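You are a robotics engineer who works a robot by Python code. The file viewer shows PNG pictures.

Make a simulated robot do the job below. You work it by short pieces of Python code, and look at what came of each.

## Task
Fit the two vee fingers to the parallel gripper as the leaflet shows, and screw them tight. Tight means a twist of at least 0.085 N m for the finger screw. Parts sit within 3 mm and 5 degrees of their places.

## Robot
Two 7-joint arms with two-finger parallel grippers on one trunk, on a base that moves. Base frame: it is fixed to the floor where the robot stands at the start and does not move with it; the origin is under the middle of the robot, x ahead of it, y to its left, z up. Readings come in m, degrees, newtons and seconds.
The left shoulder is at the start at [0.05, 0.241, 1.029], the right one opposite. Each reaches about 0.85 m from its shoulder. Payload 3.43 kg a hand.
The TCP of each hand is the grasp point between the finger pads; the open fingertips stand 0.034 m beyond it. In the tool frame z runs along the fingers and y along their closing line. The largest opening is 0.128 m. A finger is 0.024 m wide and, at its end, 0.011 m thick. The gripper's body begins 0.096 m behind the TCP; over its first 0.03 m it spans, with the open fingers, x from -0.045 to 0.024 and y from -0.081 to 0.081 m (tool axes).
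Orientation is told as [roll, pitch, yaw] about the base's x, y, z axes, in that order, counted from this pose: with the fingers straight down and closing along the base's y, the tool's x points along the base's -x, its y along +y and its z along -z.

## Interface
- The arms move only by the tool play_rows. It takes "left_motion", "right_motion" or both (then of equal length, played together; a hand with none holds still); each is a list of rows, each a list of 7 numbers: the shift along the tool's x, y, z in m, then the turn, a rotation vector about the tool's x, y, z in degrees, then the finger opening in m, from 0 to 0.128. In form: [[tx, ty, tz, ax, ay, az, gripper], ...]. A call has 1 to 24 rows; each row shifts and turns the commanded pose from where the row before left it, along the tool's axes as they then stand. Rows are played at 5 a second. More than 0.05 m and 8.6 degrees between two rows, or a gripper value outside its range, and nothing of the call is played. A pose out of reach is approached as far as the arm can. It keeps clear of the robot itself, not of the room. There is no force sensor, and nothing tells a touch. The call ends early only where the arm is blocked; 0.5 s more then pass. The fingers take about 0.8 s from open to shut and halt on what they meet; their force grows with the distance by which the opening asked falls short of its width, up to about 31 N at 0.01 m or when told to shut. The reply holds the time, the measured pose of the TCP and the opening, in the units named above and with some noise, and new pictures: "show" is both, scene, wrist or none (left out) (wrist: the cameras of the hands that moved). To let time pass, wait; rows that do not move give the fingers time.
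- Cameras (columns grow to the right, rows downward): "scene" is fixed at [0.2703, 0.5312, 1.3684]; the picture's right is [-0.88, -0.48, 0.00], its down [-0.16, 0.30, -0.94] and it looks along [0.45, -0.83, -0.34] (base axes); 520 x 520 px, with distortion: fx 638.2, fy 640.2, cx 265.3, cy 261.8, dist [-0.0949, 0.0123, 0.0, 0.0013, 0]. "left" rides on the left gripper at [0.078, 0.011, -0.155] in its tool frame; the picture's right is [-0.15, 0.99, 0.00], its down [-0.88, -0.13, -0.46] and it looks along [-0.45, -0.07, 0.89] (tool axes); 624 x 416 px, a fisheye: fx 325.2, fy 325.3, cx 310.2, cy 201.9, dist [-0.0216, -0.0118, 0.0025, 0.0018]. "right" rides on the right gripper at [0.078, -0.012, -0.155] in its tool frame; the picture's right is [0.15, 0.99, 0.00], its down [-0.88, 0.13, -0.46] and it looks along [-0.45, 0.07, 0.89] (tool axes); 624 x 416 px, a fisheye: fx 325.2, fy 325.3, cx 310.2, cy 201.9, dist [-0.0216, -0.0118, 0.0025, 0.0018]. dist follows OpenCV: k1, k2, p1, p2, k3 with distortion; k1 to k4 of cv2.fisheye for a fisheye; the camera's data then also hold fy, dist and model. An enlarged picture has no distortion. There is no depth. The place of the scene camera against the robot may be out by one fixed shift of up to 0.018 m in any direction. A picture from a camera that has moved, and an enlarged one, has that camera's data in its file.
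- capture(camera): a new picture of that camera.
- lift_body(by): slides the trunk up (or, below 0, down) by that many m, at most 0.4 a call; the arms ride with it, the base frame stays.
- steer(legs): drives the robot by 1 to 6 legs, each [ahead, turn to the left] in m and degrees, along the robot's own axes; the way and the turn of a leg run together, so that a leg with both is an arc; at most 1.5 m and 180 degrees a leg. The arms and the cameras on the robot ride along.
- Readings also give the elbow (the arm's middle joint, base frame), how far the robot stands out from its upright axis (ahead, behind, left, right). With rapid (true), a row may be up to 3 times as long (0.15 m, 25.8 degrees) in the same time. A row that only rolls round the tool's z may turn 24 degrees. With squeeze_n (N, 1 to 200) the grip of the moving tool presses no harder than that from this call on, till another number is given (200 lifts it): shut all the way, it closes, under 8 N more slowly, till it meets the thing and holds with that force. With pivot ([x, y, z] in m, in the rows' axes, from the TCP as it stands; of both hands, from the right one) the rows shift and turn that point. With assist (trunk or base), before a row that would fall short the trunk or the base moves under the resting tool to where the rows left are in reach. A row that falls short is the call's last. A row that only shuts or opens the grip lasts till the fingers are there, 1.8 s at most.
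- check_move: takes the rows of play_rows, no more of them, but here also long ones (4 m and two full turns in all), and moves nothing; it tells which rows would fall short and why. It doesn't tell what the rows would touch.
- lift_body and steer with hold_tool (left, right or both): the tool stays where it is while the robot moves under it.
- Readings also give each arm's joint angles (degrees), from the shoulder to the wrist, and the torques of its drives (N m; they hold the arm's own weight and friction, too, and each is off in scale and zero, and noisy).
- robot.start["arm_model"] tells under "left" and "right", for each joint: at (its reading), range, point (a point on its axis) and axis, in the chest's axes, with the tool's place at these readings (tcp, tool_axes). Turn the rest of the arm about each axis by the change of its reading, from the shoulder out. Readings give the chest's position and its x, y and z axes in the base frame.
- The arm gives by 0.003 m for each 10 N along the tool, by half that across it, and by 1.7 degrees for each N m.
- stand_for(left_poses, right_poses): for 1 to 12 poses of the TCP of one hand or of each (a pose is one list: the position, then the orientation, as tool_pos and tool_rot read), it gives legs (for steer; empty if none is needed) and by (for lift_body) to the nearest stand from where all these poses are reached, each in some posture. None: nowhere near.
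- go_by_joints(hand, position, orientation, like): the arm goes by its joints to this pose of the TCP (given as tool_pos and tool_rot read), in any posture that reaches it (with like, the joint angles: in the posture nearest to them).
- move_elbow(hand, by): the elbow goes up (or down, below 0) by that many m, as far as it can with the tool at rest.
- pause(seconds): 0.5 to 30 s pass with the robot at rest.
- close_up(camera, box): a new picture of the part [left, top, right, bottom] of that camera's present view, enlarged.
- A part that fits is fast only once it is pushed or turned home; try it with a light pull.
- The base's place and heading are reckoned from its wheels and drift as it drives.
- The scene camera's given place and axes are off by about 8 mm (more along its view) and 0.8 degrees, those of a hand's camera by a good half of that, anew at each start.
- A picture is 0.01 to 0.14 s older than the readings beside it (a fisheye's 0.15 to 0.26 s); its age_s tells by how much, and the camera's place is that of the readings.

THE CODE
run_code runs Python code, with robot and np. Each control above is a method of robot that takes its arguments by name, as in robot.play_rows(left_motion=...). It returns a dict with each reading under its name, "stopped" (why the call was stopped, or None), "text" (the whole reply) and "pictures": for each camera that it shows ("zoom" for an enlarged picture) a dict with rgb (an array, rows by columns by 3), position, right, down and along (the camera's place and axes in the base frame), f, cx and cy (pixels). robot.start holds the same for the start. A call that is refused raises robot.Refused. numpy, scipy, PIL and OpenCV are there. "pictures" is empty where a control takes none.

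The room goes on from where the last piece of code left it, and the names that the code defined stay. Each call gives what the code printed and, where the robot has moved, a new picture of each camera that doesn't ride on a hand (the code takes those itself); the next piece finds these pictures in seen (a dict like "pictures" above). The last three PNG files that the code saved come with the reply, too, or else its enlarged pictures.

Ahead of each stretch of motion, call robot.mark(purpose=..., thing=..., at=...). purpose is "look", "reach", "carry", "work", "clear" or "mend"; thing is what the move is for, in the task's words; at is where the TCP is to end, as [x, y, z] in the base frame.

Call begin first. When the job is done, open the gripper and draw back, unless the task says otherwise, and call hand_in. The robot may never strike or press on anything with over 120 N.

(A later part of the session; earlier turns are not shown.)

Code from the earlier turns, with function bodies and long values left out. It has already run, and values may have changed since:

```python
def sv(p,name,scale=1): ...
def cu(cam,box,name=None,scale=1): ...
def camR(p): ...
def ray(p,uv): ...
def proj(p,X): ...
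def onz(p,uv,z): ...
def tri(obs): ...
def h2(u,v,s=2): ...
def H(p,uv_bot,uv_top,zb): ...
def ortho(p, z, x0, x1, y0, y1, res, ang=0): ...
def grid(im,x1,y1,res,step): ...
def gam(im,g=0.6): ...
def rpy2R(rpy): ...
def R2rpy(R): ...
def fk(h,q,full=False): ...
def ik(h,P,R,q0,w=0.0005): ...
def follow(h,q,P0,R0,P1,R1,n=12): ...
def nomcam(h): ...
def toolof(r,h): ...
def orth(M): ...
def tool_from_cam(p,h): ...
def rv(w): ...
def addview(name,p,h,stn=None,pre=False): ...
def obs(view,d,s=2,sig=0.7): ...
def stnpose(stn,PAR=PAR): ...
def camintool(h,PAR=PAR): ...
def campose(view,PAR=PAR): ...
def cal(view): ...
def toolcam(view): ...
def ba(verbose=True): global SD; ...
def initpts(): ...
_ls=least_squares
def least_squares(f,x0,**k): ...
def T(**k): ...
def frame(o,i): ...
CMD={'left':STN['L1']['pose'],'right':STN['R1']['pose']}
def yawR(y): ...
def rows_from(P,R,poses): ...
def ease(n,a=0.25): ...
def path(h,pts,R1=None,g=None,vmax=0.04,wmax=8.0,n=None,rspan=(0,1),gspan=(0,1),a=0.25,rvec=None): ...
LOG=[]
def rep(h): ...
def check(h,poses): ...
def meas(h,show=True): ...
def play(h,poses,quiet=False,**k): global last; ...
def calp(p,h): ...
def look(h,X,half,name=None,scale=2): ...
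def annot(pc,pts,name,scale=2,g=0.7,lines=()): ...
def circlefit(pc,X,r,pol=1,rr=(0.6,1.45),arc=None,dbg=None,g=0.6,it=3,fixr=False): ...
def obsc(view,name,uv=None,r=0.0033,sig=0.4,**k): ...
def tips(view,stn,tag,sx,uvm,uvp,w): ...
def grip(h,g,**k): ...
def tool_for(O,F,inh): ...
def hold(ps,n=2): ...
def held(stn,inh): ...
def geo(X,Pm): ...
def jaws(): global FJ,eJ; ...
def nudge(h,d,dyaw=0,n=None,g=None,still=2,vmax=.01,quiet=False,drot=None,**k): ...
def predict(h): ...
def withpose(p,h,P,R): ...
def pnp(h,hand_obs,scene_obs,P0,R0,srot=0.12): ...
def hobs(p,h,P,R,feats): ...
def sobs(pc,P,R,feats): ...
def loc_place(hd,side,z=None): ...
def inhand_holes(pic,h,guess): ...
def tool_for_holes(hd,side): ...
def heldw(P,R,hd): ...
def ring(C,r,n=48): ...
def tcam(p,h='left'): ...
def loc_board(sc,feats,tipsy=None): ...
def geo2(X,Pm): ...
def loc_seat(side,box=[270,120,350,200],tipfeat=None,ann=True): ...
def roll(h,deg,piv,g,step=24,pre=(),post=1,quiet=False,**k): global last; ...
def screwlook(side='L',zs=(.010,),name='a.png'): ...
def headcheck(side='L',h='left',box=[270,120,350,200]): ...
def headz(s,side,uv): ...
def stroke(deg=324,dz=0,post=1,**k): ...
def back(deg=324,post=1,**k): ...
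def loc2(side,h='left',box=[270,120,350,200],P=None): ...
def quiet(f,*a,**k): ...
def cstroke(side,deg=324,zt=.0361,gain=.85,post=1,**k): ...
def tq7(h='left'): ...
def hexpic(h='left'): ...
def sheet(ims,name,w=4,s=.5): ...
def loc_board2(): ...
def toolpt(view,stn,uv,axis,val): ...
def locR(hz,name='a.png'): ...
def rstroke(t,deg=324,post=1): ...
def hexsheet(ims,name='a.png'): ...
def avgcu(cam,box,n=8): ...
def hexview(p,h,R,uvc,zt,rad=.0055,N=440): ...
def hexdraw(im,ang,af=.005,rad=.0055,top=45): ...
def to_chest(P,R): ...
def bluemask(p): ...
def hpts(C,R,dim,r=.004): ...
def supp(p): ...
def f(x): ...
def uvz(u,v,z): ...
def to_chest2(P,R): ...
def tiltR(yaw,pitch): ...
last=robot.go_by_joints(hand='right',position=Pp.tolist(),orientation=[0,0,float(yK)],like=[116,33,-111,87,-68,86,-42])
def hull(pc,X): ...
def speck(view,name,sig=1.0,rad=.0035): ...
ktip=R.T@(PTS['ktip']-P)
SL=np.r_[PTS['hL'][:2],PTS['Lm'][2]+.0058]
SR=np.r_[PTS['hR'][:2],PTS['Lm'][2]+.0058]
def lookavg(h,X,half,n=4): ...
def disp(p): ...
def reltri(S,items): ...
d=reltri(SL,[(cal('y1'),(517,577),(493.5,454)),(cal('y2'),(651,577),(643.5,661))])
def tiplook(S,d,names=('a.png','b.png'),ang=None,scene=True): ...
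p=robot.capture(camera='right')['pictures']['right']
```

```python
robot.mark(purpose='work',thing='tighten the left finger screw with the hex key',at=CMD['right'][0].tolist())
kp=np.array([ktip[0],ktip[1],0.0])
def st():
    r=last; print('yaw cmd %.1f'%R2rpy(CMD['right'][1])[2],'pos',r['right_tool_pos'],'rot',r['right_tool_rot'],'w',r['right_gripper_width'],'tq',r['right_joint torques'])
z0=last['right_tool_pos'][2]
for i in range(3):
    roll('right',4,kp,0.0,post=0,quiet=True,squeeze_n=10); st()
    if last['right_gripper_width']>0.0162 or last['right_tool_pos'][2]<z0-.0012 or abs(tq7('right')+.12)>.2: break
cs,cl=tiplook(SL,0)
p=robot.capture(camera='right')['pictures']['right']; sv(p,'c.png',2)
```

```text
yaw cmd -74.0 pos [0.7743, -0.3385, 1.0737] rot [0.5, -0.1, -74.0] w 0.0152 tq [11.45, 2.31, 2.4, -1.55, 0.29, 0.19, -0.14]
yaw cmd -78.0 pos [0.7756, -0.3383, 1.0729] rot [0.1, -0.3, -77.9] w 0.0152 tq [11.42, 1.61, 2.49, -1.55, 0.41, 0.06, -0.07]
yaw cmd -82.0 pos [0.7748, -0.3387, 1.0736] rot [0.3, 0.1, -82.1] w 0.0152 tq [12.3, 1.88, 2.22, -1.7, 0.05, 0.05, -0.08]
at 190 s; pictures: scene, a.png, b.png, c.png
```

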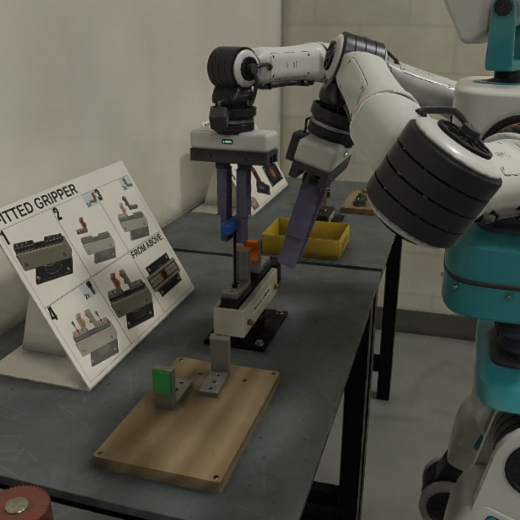

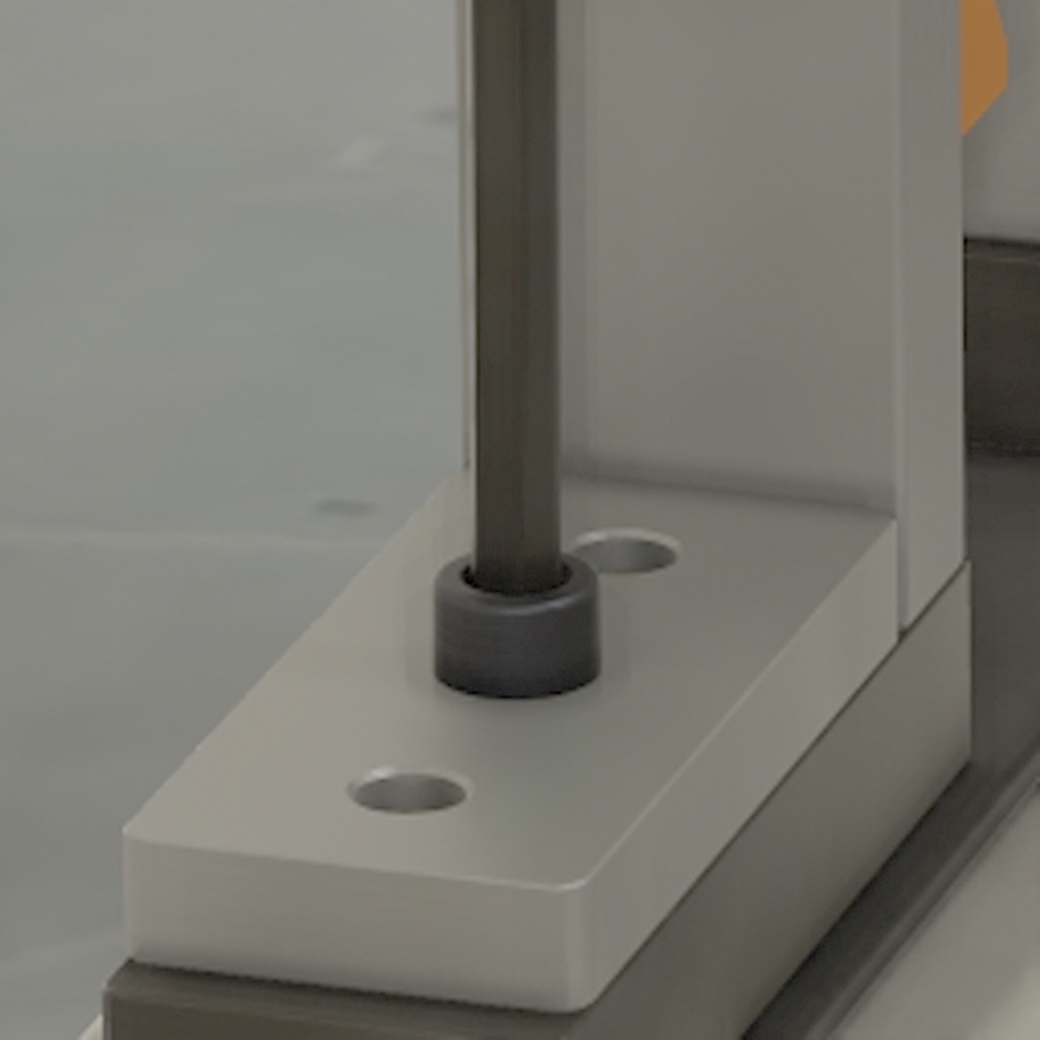

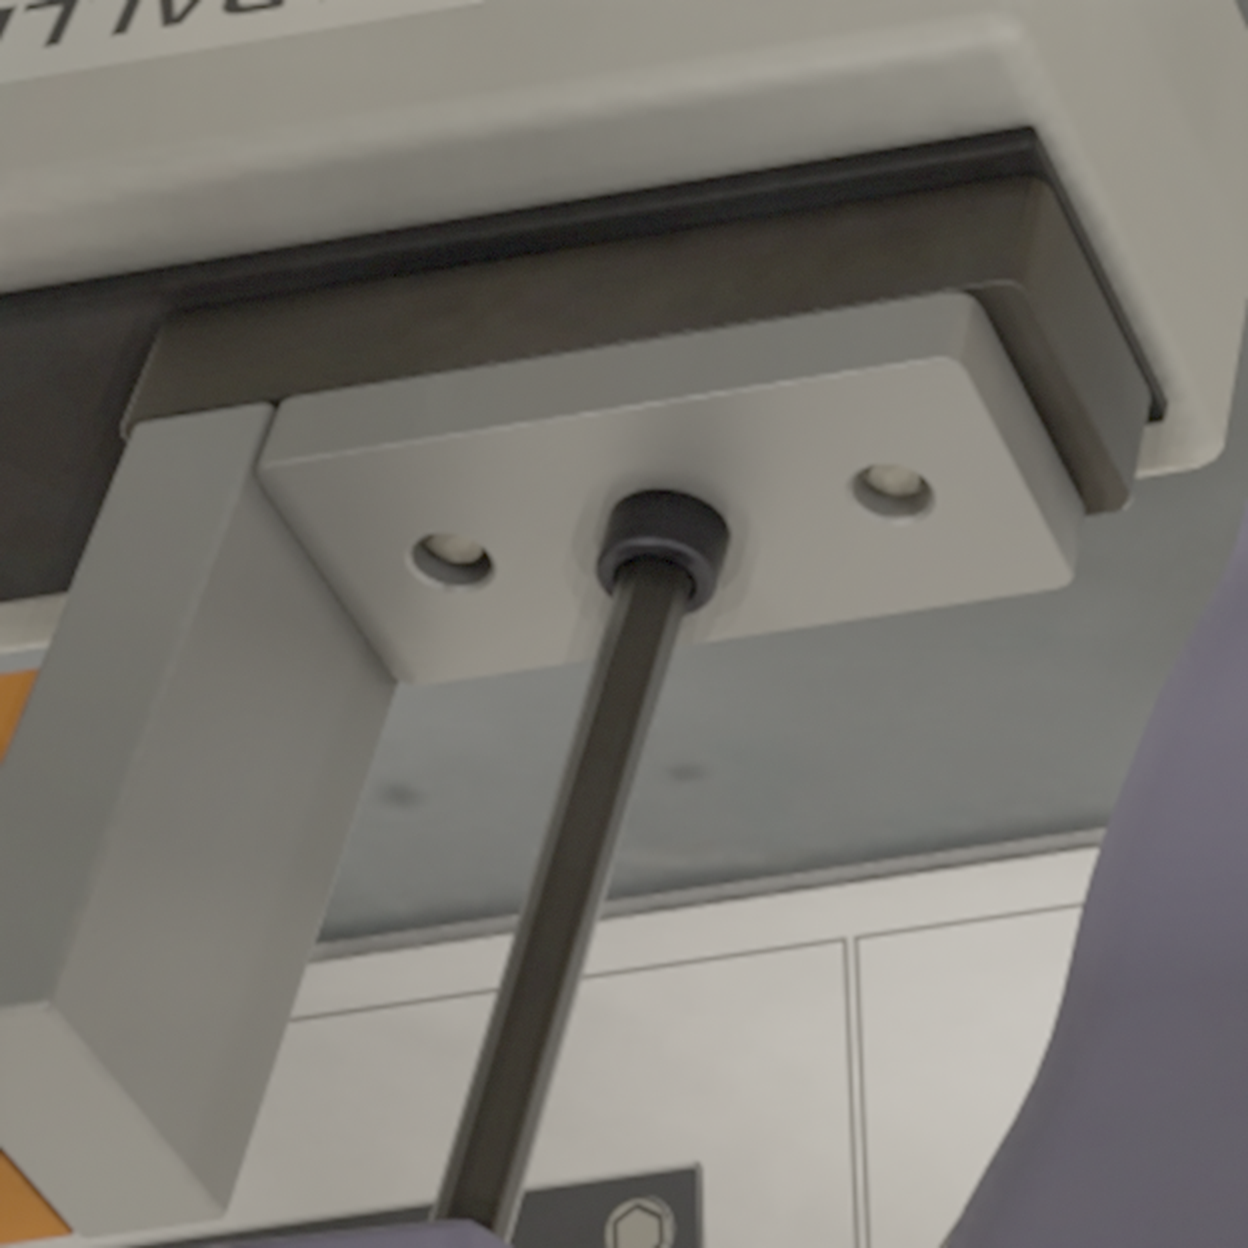

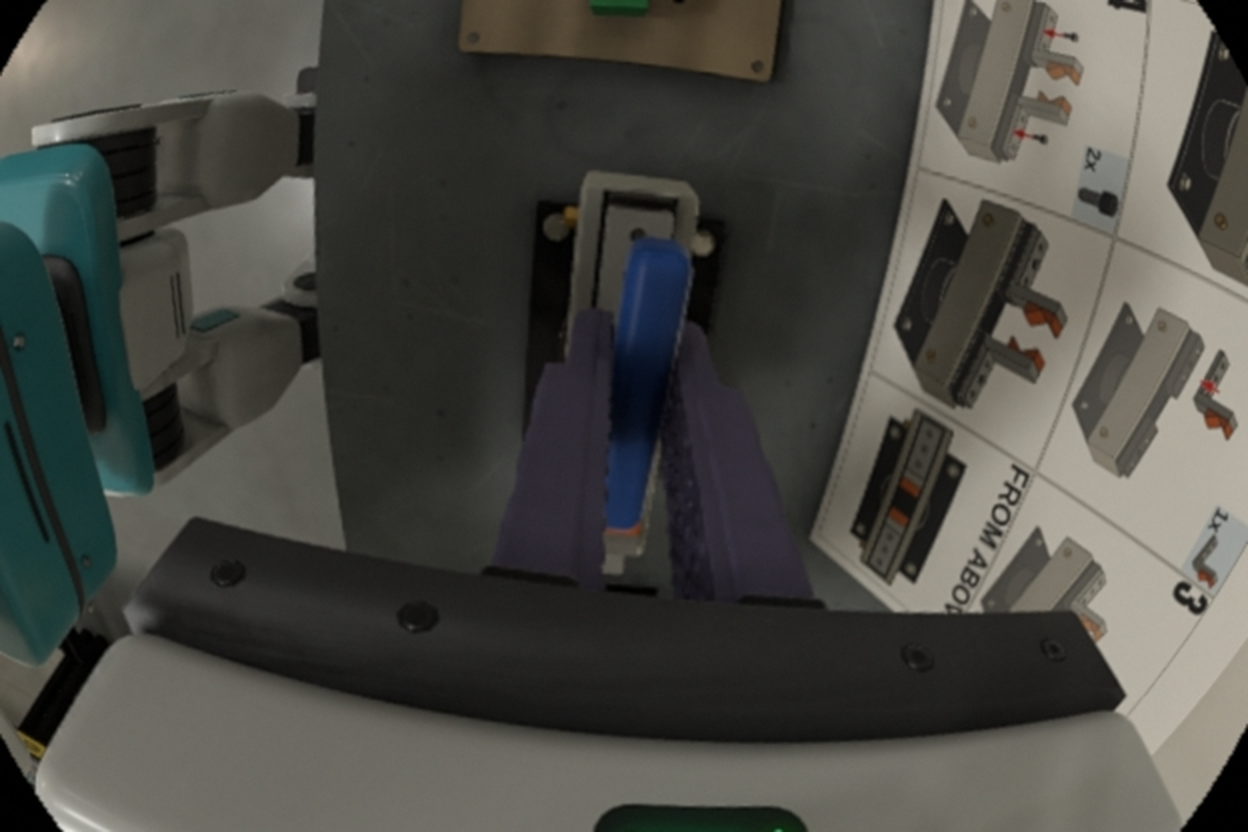

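```python
for i in range(8):
    roll('right',5,kp,0.0,post=0,quiet=True); st()
    if last['right_gripper_width']>0.0162 or last['right_tool_pos'][2]<z0-.0015 or abs(tq7('right')+.12)>.2: break
cs,cl=tiplook(SL,0)
p=robot.capture(camera='right')['pictures']['right']; sv(p,'c.png',2)
```

```text
yaw cmd -87.0 pos [0.7745, -0.3384, 1.0735] rot [0.4, -0.1, -86.7] w 0.0152 tq [12.66, 2.92, 2.97, -1.5, 0.35, 0.05, -0.1]
yaw cmd -92.0 pos [0.7758, -0.3384, 1.0727] rot [0.3, -0.2, -92.1] w 0.0152 tq [14.08, 2.28, 3.33, -2.65, 0.23, -0.08, -0.12]
yaw cmd -97.0 pos [0.7756, -0.3381, 1.0722] rot [0.4, -0.2, -96.9] w 0.0152 tq [14.72, 2.53, 3.66, -2.86, 0.28, -0.1, -0.15]
at 192 s; pictures: scene, a.png, b.png, c.png
```

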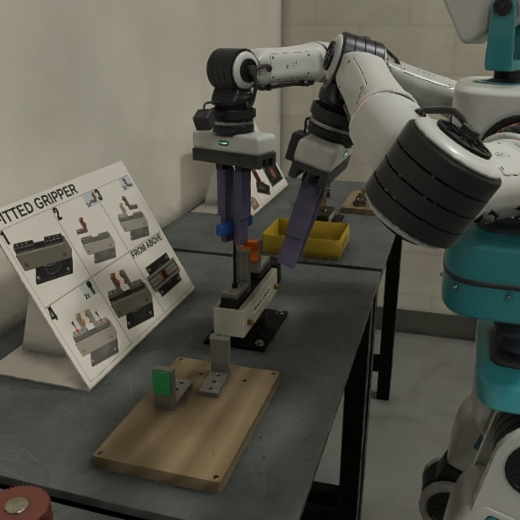

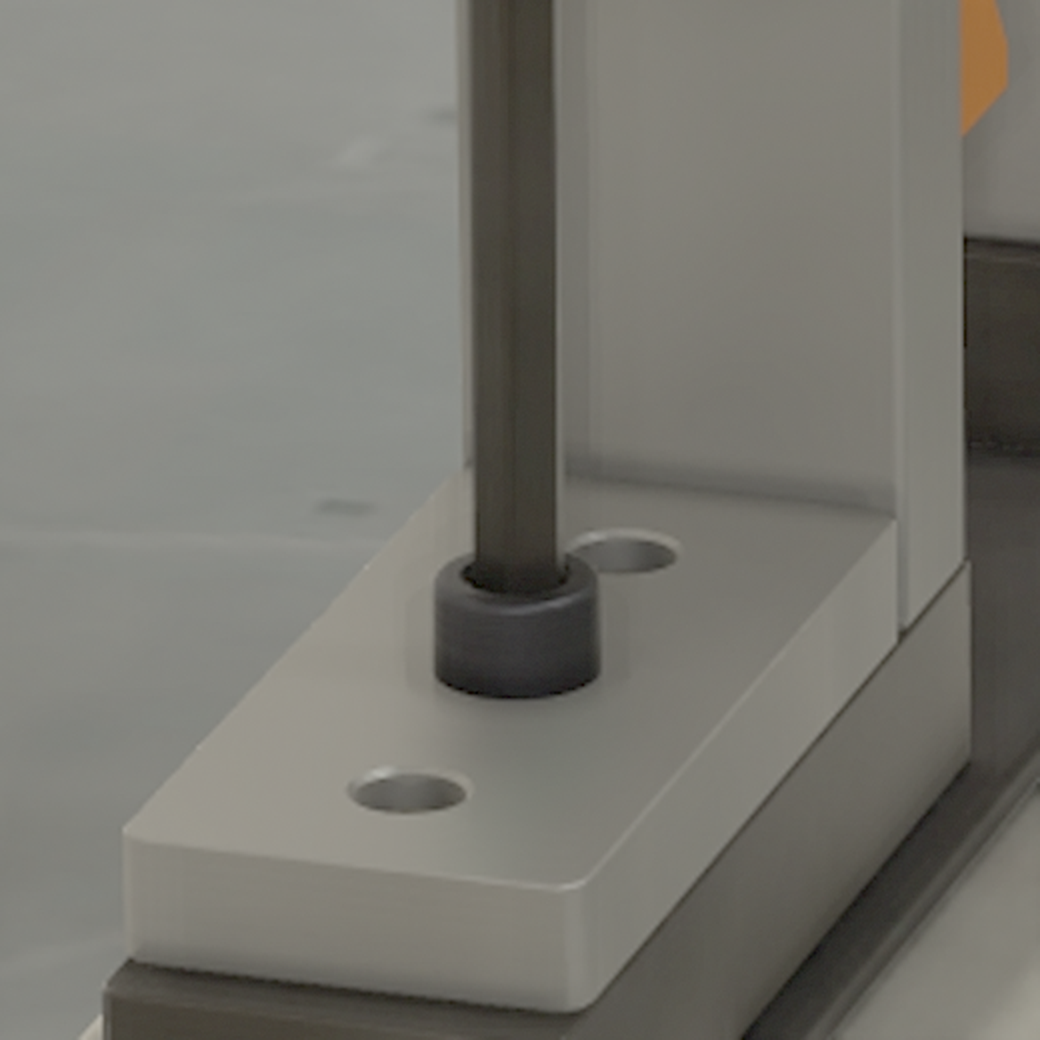

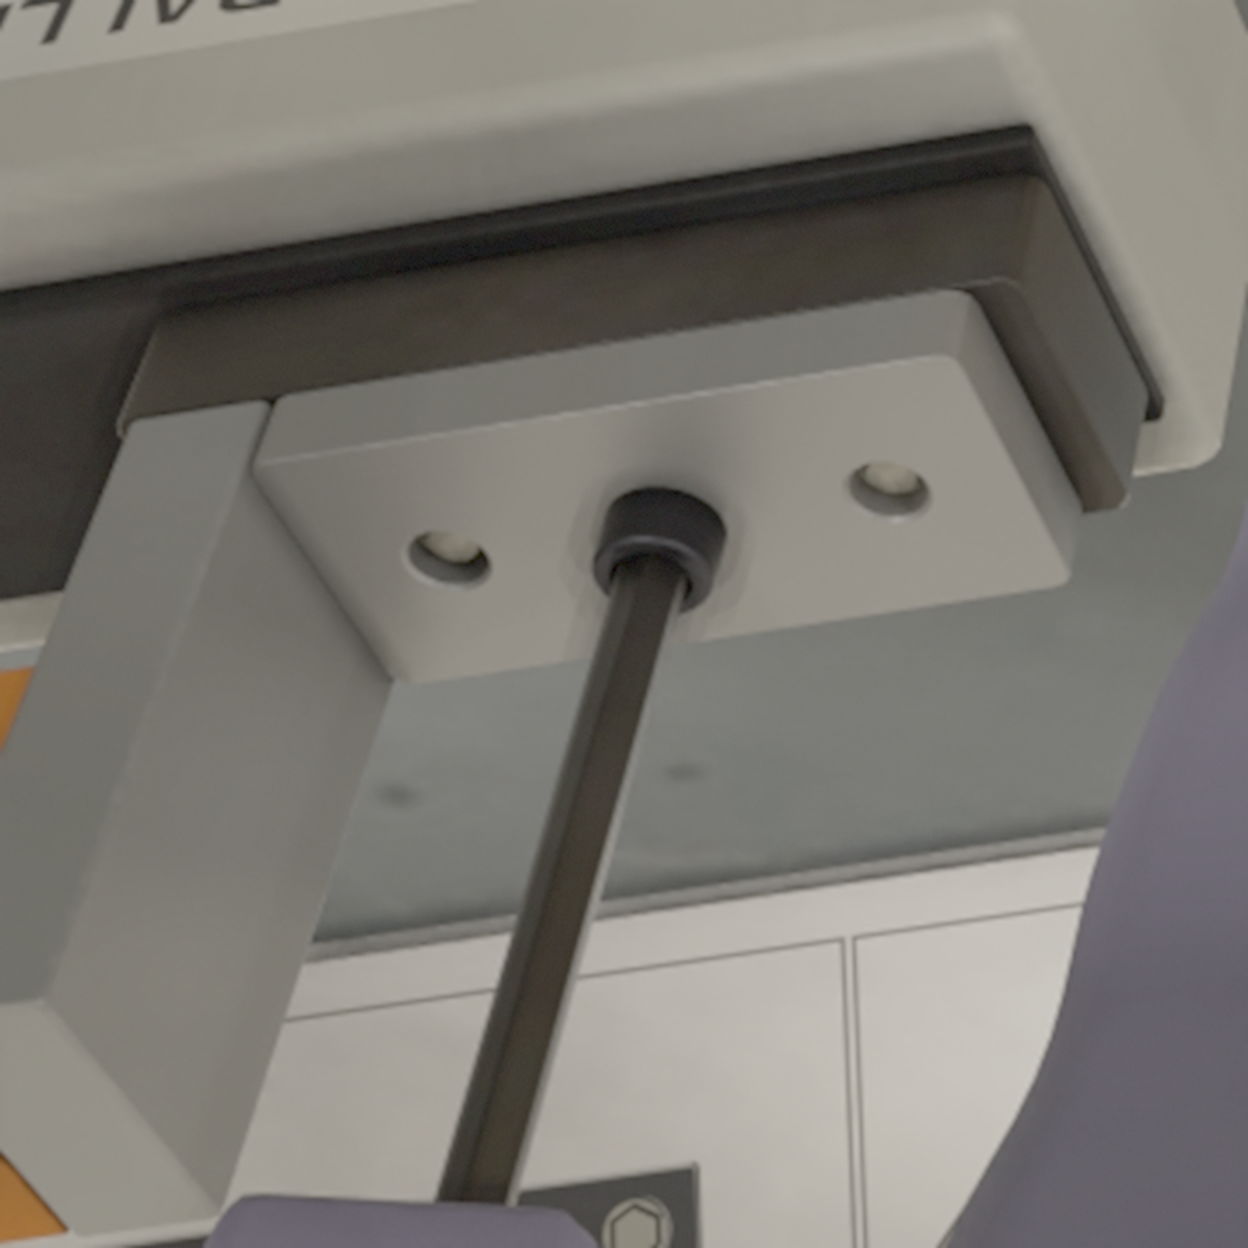

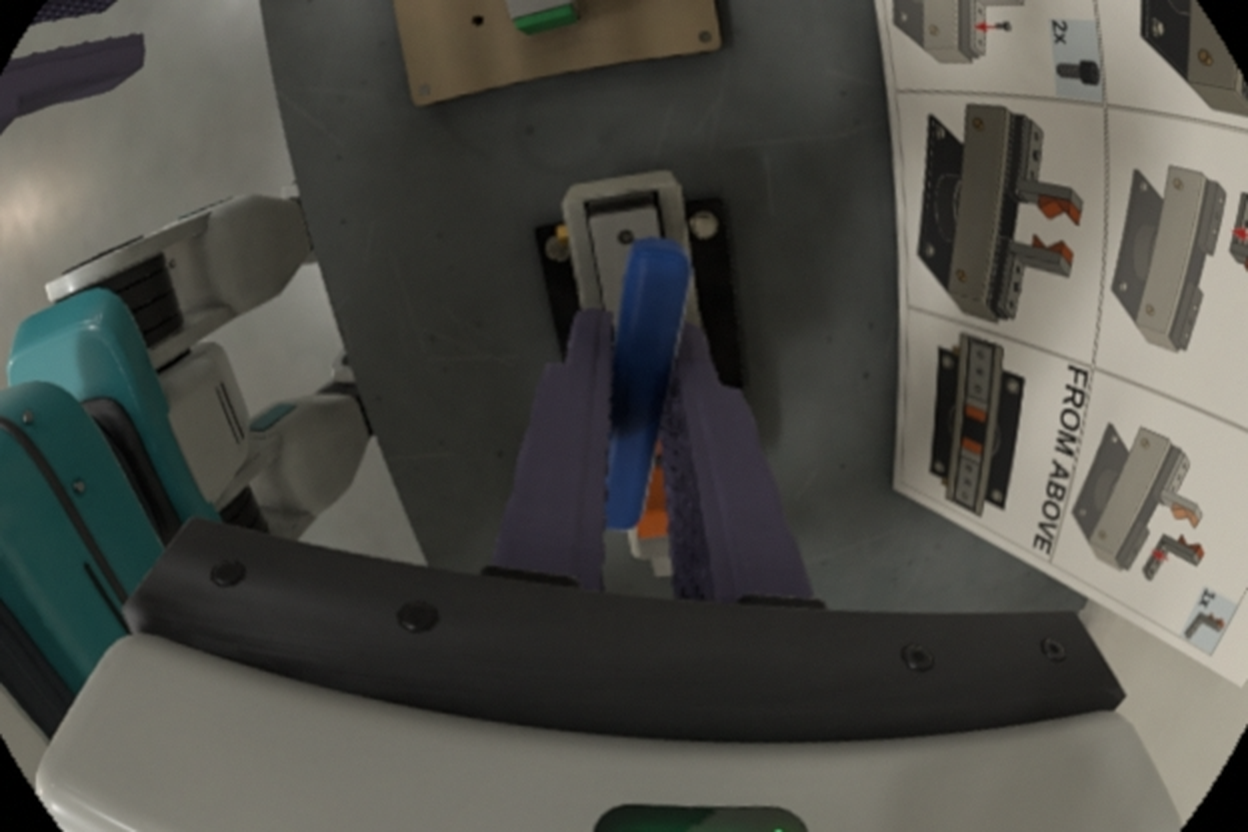

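```python
nudge('right',[0,0,-.0015],n=1,still=1,quiet=True); st()
for i in range(8):
    roll('right',5,kp,0.0,post=0,quiet=True); st()
    if last['right_gripper_width']>0.0160 or abs(tq7('right')+.12)>.17: break
cs,cl=tiplook(SL,0)
p=robot.capture(camera='right')['pictures']['right']; sv(p,'c.png',2)
```

```text
yaw cmd -97.0 pos [0.7746, -0.3384, 1.0716] rot [0.4, -0.1, -96.9] w 0.0152 tq [13.32, 3.18, 3.41, -2.0, 0.18, -0.14, -0.06]
yaw cmd -102.0 pos [0.7765, -0.3389, 1.0716] rot [0.1, 0.2, -102.3] w 0.0152 tq [13.28, 2.22, 3.23, -2.19, 0.28, -0.09, -0.07]
yaw cmd -107.0 pos [0.7768, -0.3384, 1.0715] rot [0.0, 0.0, -107.1] w 0.0152 tq [13.42, 2.45, 2.96, -2.24, 0.31, 0.04, -0.07]
yaw cmd -112.0 pos [0.7758, -0.3391, 1.0722] rot [0.1, 0.0, -111.8] w 0.0152 tq [13.83, 2.33, 2.84, -2.07, 0.22, -0.06, -0.02]
yaw cmd -117.0 pos [0.7757, -0.3392, 1.0722] rot [0.2, 0.1, -116.8] w 0.0152 tq [13.76, 3.21, 2.92, -2.15, 0.31, -0.07, 0.07]
at 195 s; pictures: scene, a.png, b.png, c.png
```

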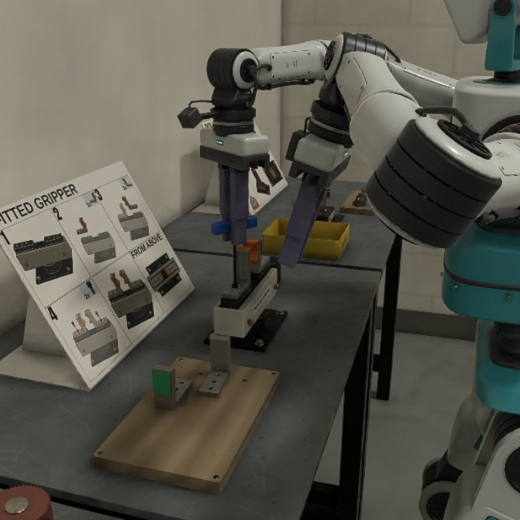

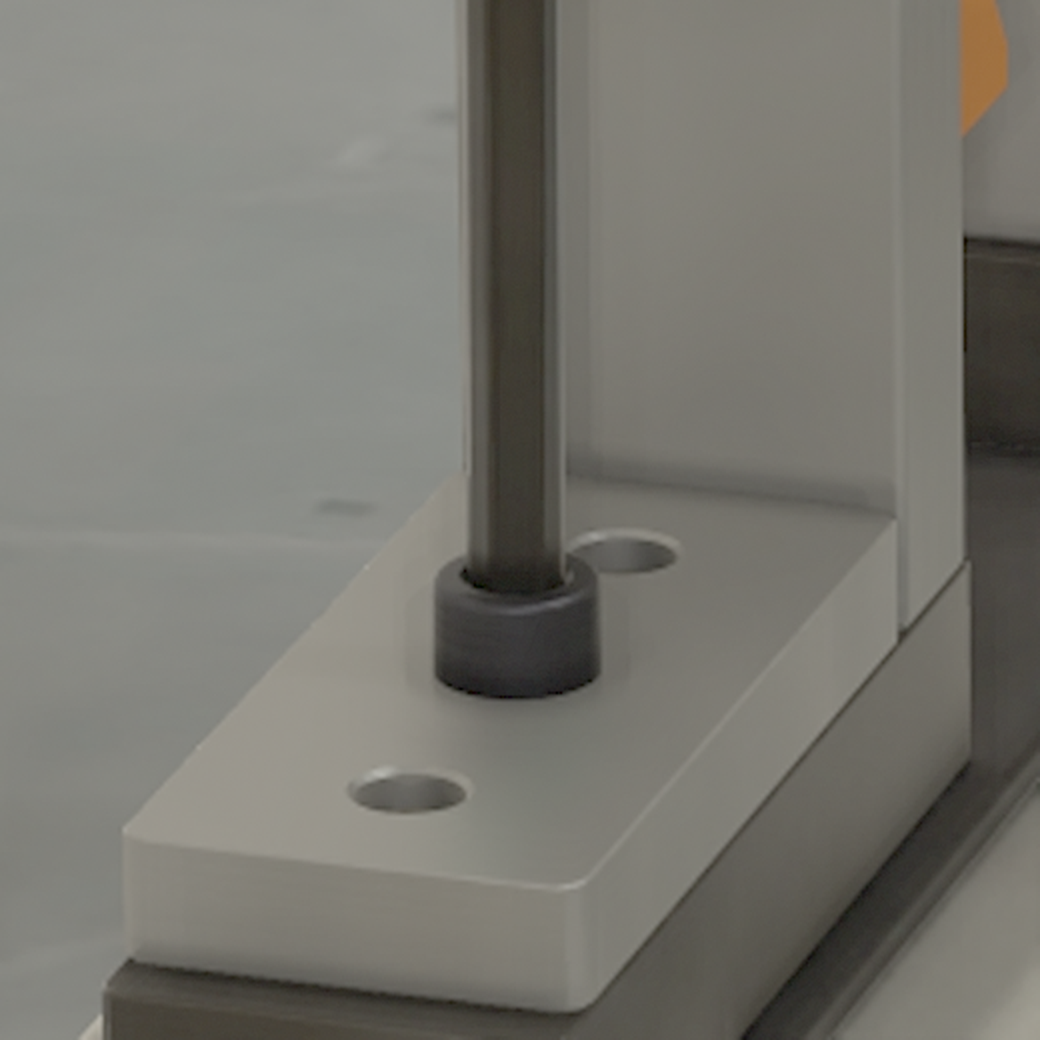

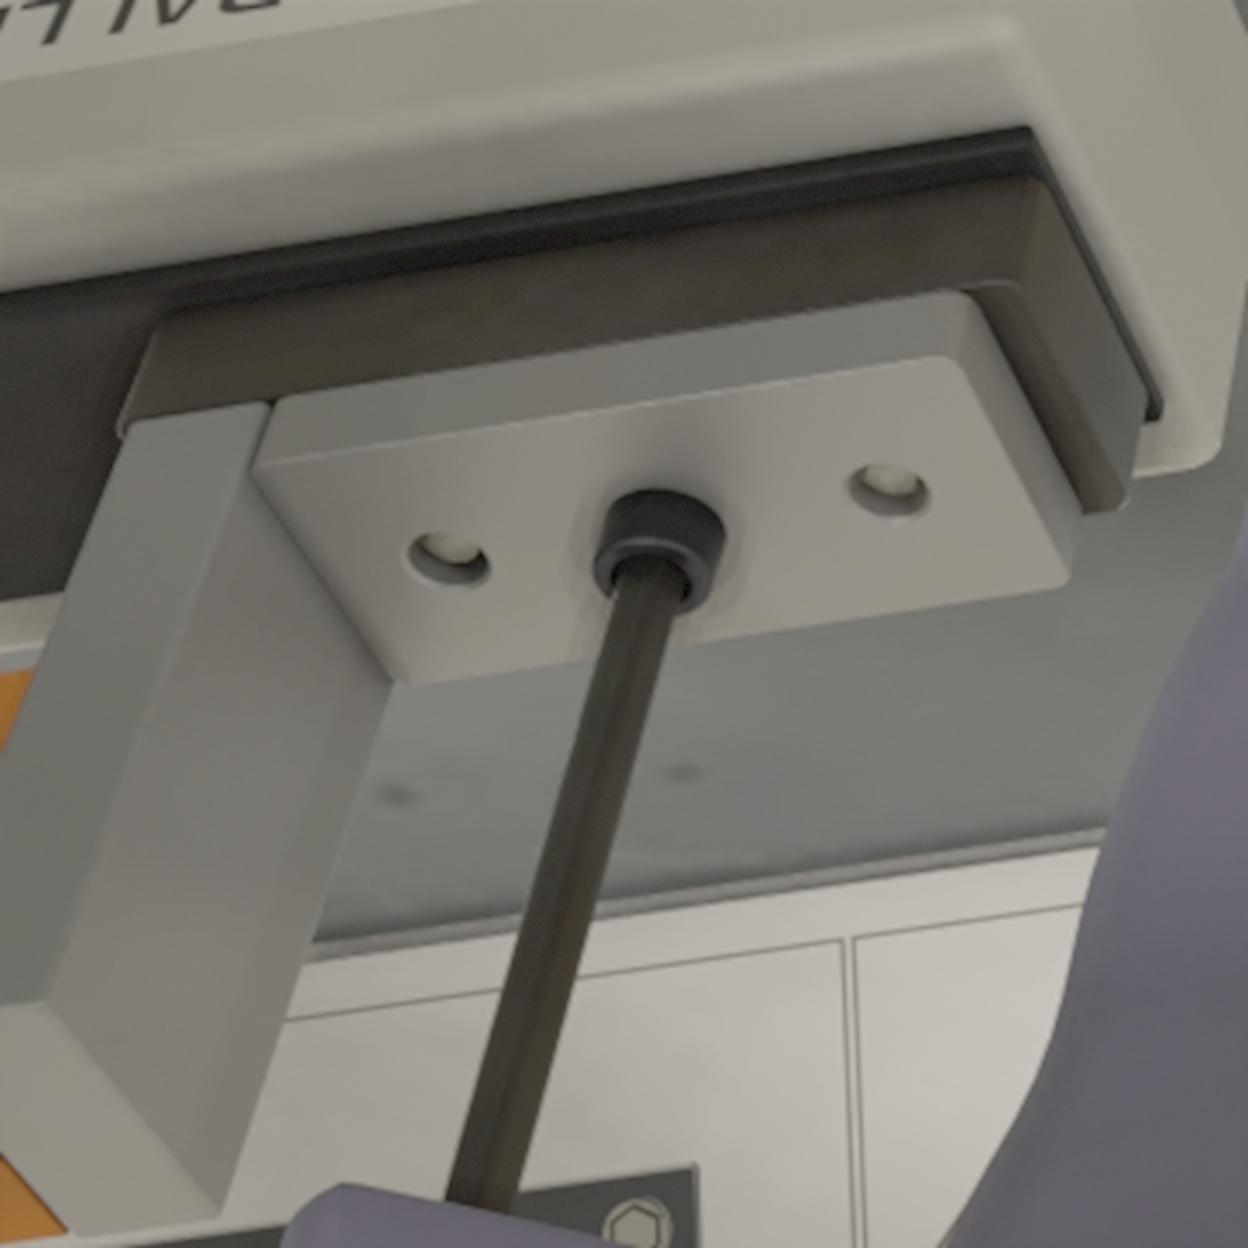

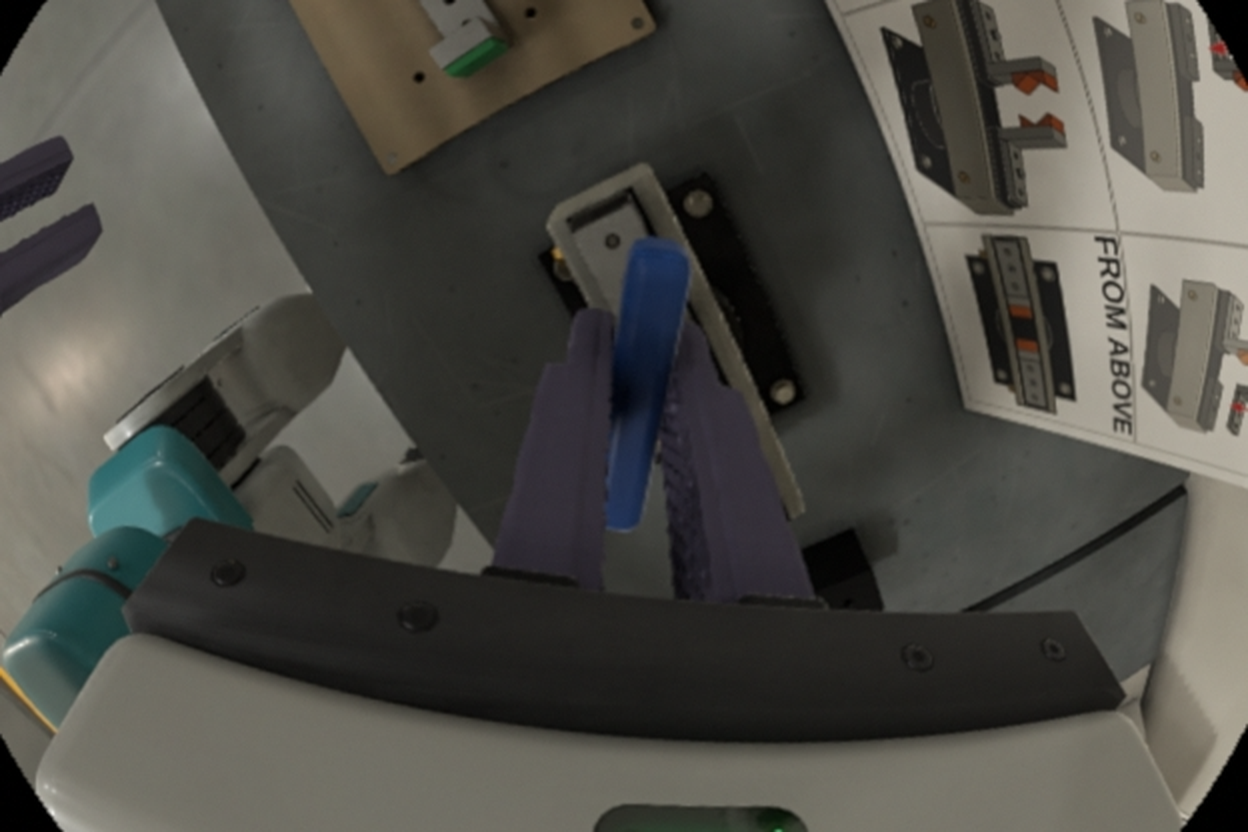

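```python
def tqavg(n=12,h='right'):
    T=[];W=[];Z=[]
    for i in range(n):
        r=robot.capture(camera='scene'); 
        if h+'_joint torques' not in r: print(r.keys()); return
        T.append(r[h+'_joint torques']); W.append(r[h+'_gripper_width']); Z.append(r[h+'_tool_pos']+r[h+'_tool_rot'])
    T=np.array(T); print('t',r['time_s'],'tq',np.round(T.mean(0),3),'sd7',np.round(T[:,6].std(),3),'w',np.round(np.mean(W),5),'pose',np.round(np.mean(Z,0),4)); return T.mean(0)
tqavg()
print([ (l['time_s'],l['right_joint torques'][6],l['right_tool_rot'][2]) for l in LOG[-25:]])
```

```text
dict_keys(['stopped', 'text', 'taken', 'pictures'])
[(149.4, -0.1, 10.5), (153.4, -0.11, 10.5), (157.5, -0.1, 10.5), (161.3, -0.11, 10.5), (164.6, -0.1, 10.5), (165.5, -0.12, 10.5), (166.4, -0.1, 10.5), (170.5, -0.1, 10.5), (177.3, -0.12, -77.9), (178.8, -0.09, -78.4), (180.9, -0.12, -78.4), (185.4, -0.13, -69.9), (186.9, -0.17, -69.9), (188.2, -0.13, -70.0), (189.0, -0.14, -74.0), (189.6, -0.07, -77.9), (190.1, -0.08, -82.1), (190.7, -0.1, -86.7), (191.4, -0.12, -92.1), (192.0, -0.15, -96.9), (192.4, -0.06, -96.9), (193.1, -0.07, -102.3), (193.6, -0.07, -107.1), (194.0, -0.02, -111.8), (194.6, 0.07, -116.8)]
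at 195 s; pictures: none, as the robot has not moved
```

```python
roll('right',3,kp,0.0,post=1,quiet=True); st()
p=robot.capture(camera='right')['pictures']['right']; sv(p,'c.png',2)
```

```text
yaw cmd -120.0 pos [0.7756, -0.3393, 1.0722] rot [0.3, 0.2, -119.6] w 0.0152 tq [13.58, 3.3, 2.97, -2.3, 0.29, -0.01, 0.08]
at 195 s; pictures: scene, c.png
```

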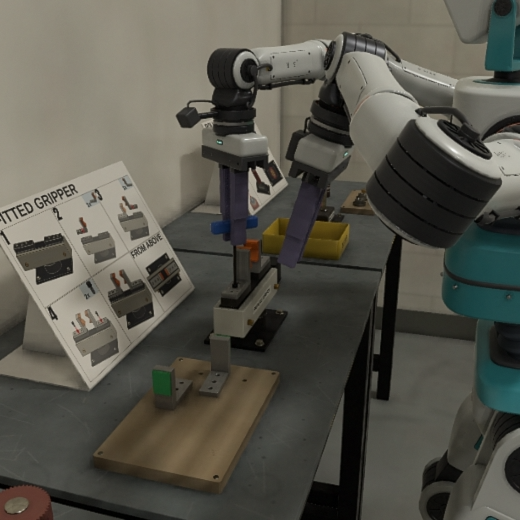

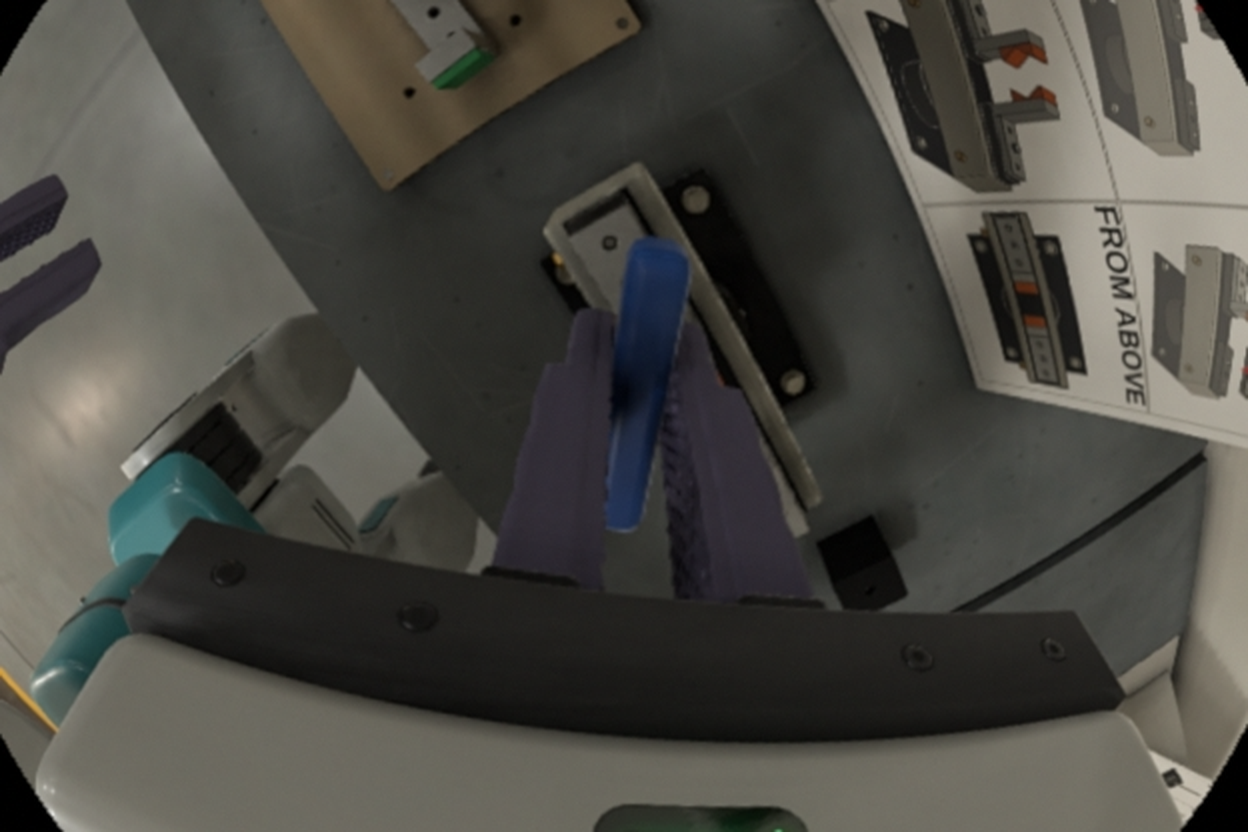

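```python
R1=yawR(-98); off=np.array([-.0006,.0002,-.0004])
Pe=SR+off+[0,0,.004]-R1@ktip
P0,R0=CMD['right']
# ease off the twist (inside the key's play), then up, across and down
Ru=rv([0,0,3])@R0; Pu=P0+R0@kp-Ru@kp+[0,0,.001]
sav=CMD['right']; CMD['right']=(Pu,Ru)
zt=1.045+ktip[2]
ps=path('right',[[Pu[0],Pu[1],zt],[Pe[0],Pe[1],zt],Pe],R1,0.0,vmax=.03,rspan=(.15,.7),a=.3)
CMD['right']=sav
ps=hold([(Pu,Ru,0.0)]+ps,3)
print(len(ps)); print(np.round([p[0]+p[1]@ktip for p in ps],4))
print(check('right',ps))
```

```text
16
[[ 0.7754 -0.3391  0.9591]
 [ 0.7754 -0.3391  0.9674]
 [ 0.7754 -0.3391  0.9838]
 [ 0.7754 -0.3391  1.0081]
 [ 0.7776 -0.3494  1.034 ]
 [ 0.7828 -0.3746  1.045 ]
 [ 0.7886 -0.4028  1.045 ]
 [ 0.7945 -0.4311  1.045 ]
 [ 0.8001 -0.4581  1.0395]
 [ 0.803  -0.4726  1.0157]
 [ 0.803  -0.4727  0.9914]
 [ 0.803  -0.4727  0.975 ]
 [ 0.803  -0.4727  0.9667]
 [ 0.803  -0.4727  0.9667]
 [ 0.803  -0.4727  0.9667]
 [ 0.803  -0.4727  0.9667]]
every row is in reach
at 195 s; pictures: scene
```

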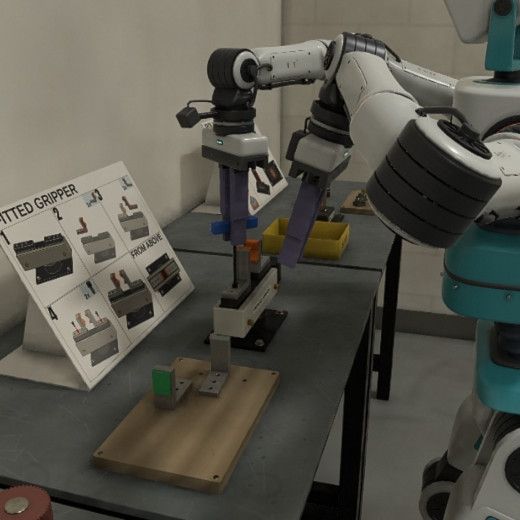

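```python
Pv=Pu+[0,0,.003]
CMD['right']=(Pv,Ru)
ps=path('right',[[Pu[0],Pu[1],zt],[Pe[0],Pe[1],zt],Pe],R1,0.0,vmax=.026,rspan=(.15,.7),a=.3)
CMD['right']=sav
ps=hold([(Pu,Ru,0.0),(Pv,Ru,0.0)]+ps,3)
robot.mark(purpose='carry',thing='hex key to the right finger screw',at=Pe.tolist())
play('right',ps,squeeze_n=200)
cs,cl=tiplook(SR,0)
print('scene pred socket',proj(cs,SR)[0]*2,'left pred socket',proj(cl,SR)[0]*2,'tip',proj(cl,SR+[0,0,.004])[0]*2)
pc=calp(lookavg('scene',SL+[0,0,.004],18),'scene'); annot(disp(pc),{},'c.png',g=.45)
```

```text
right t 199.3 pos [0.802, -0.472, 1.0786] rot [0.0, 0.2, -97.8] w 0.0147 q [108.4, 12.3, -95.9, 81.8, -72.0, 90.6, -3.0] tq [14.95, 0.95, 4.56, -1.88, 0.08, 0.06, -0.11] chest [0.3372, -0.5432, 1.2084]
scene pred socket [535.5914 568.374 ] left pred socket [694.6515 569.6352] tip [673.4558 606.6118]
at 199 s; pictures: scene, a.png, b.png, c.png
```

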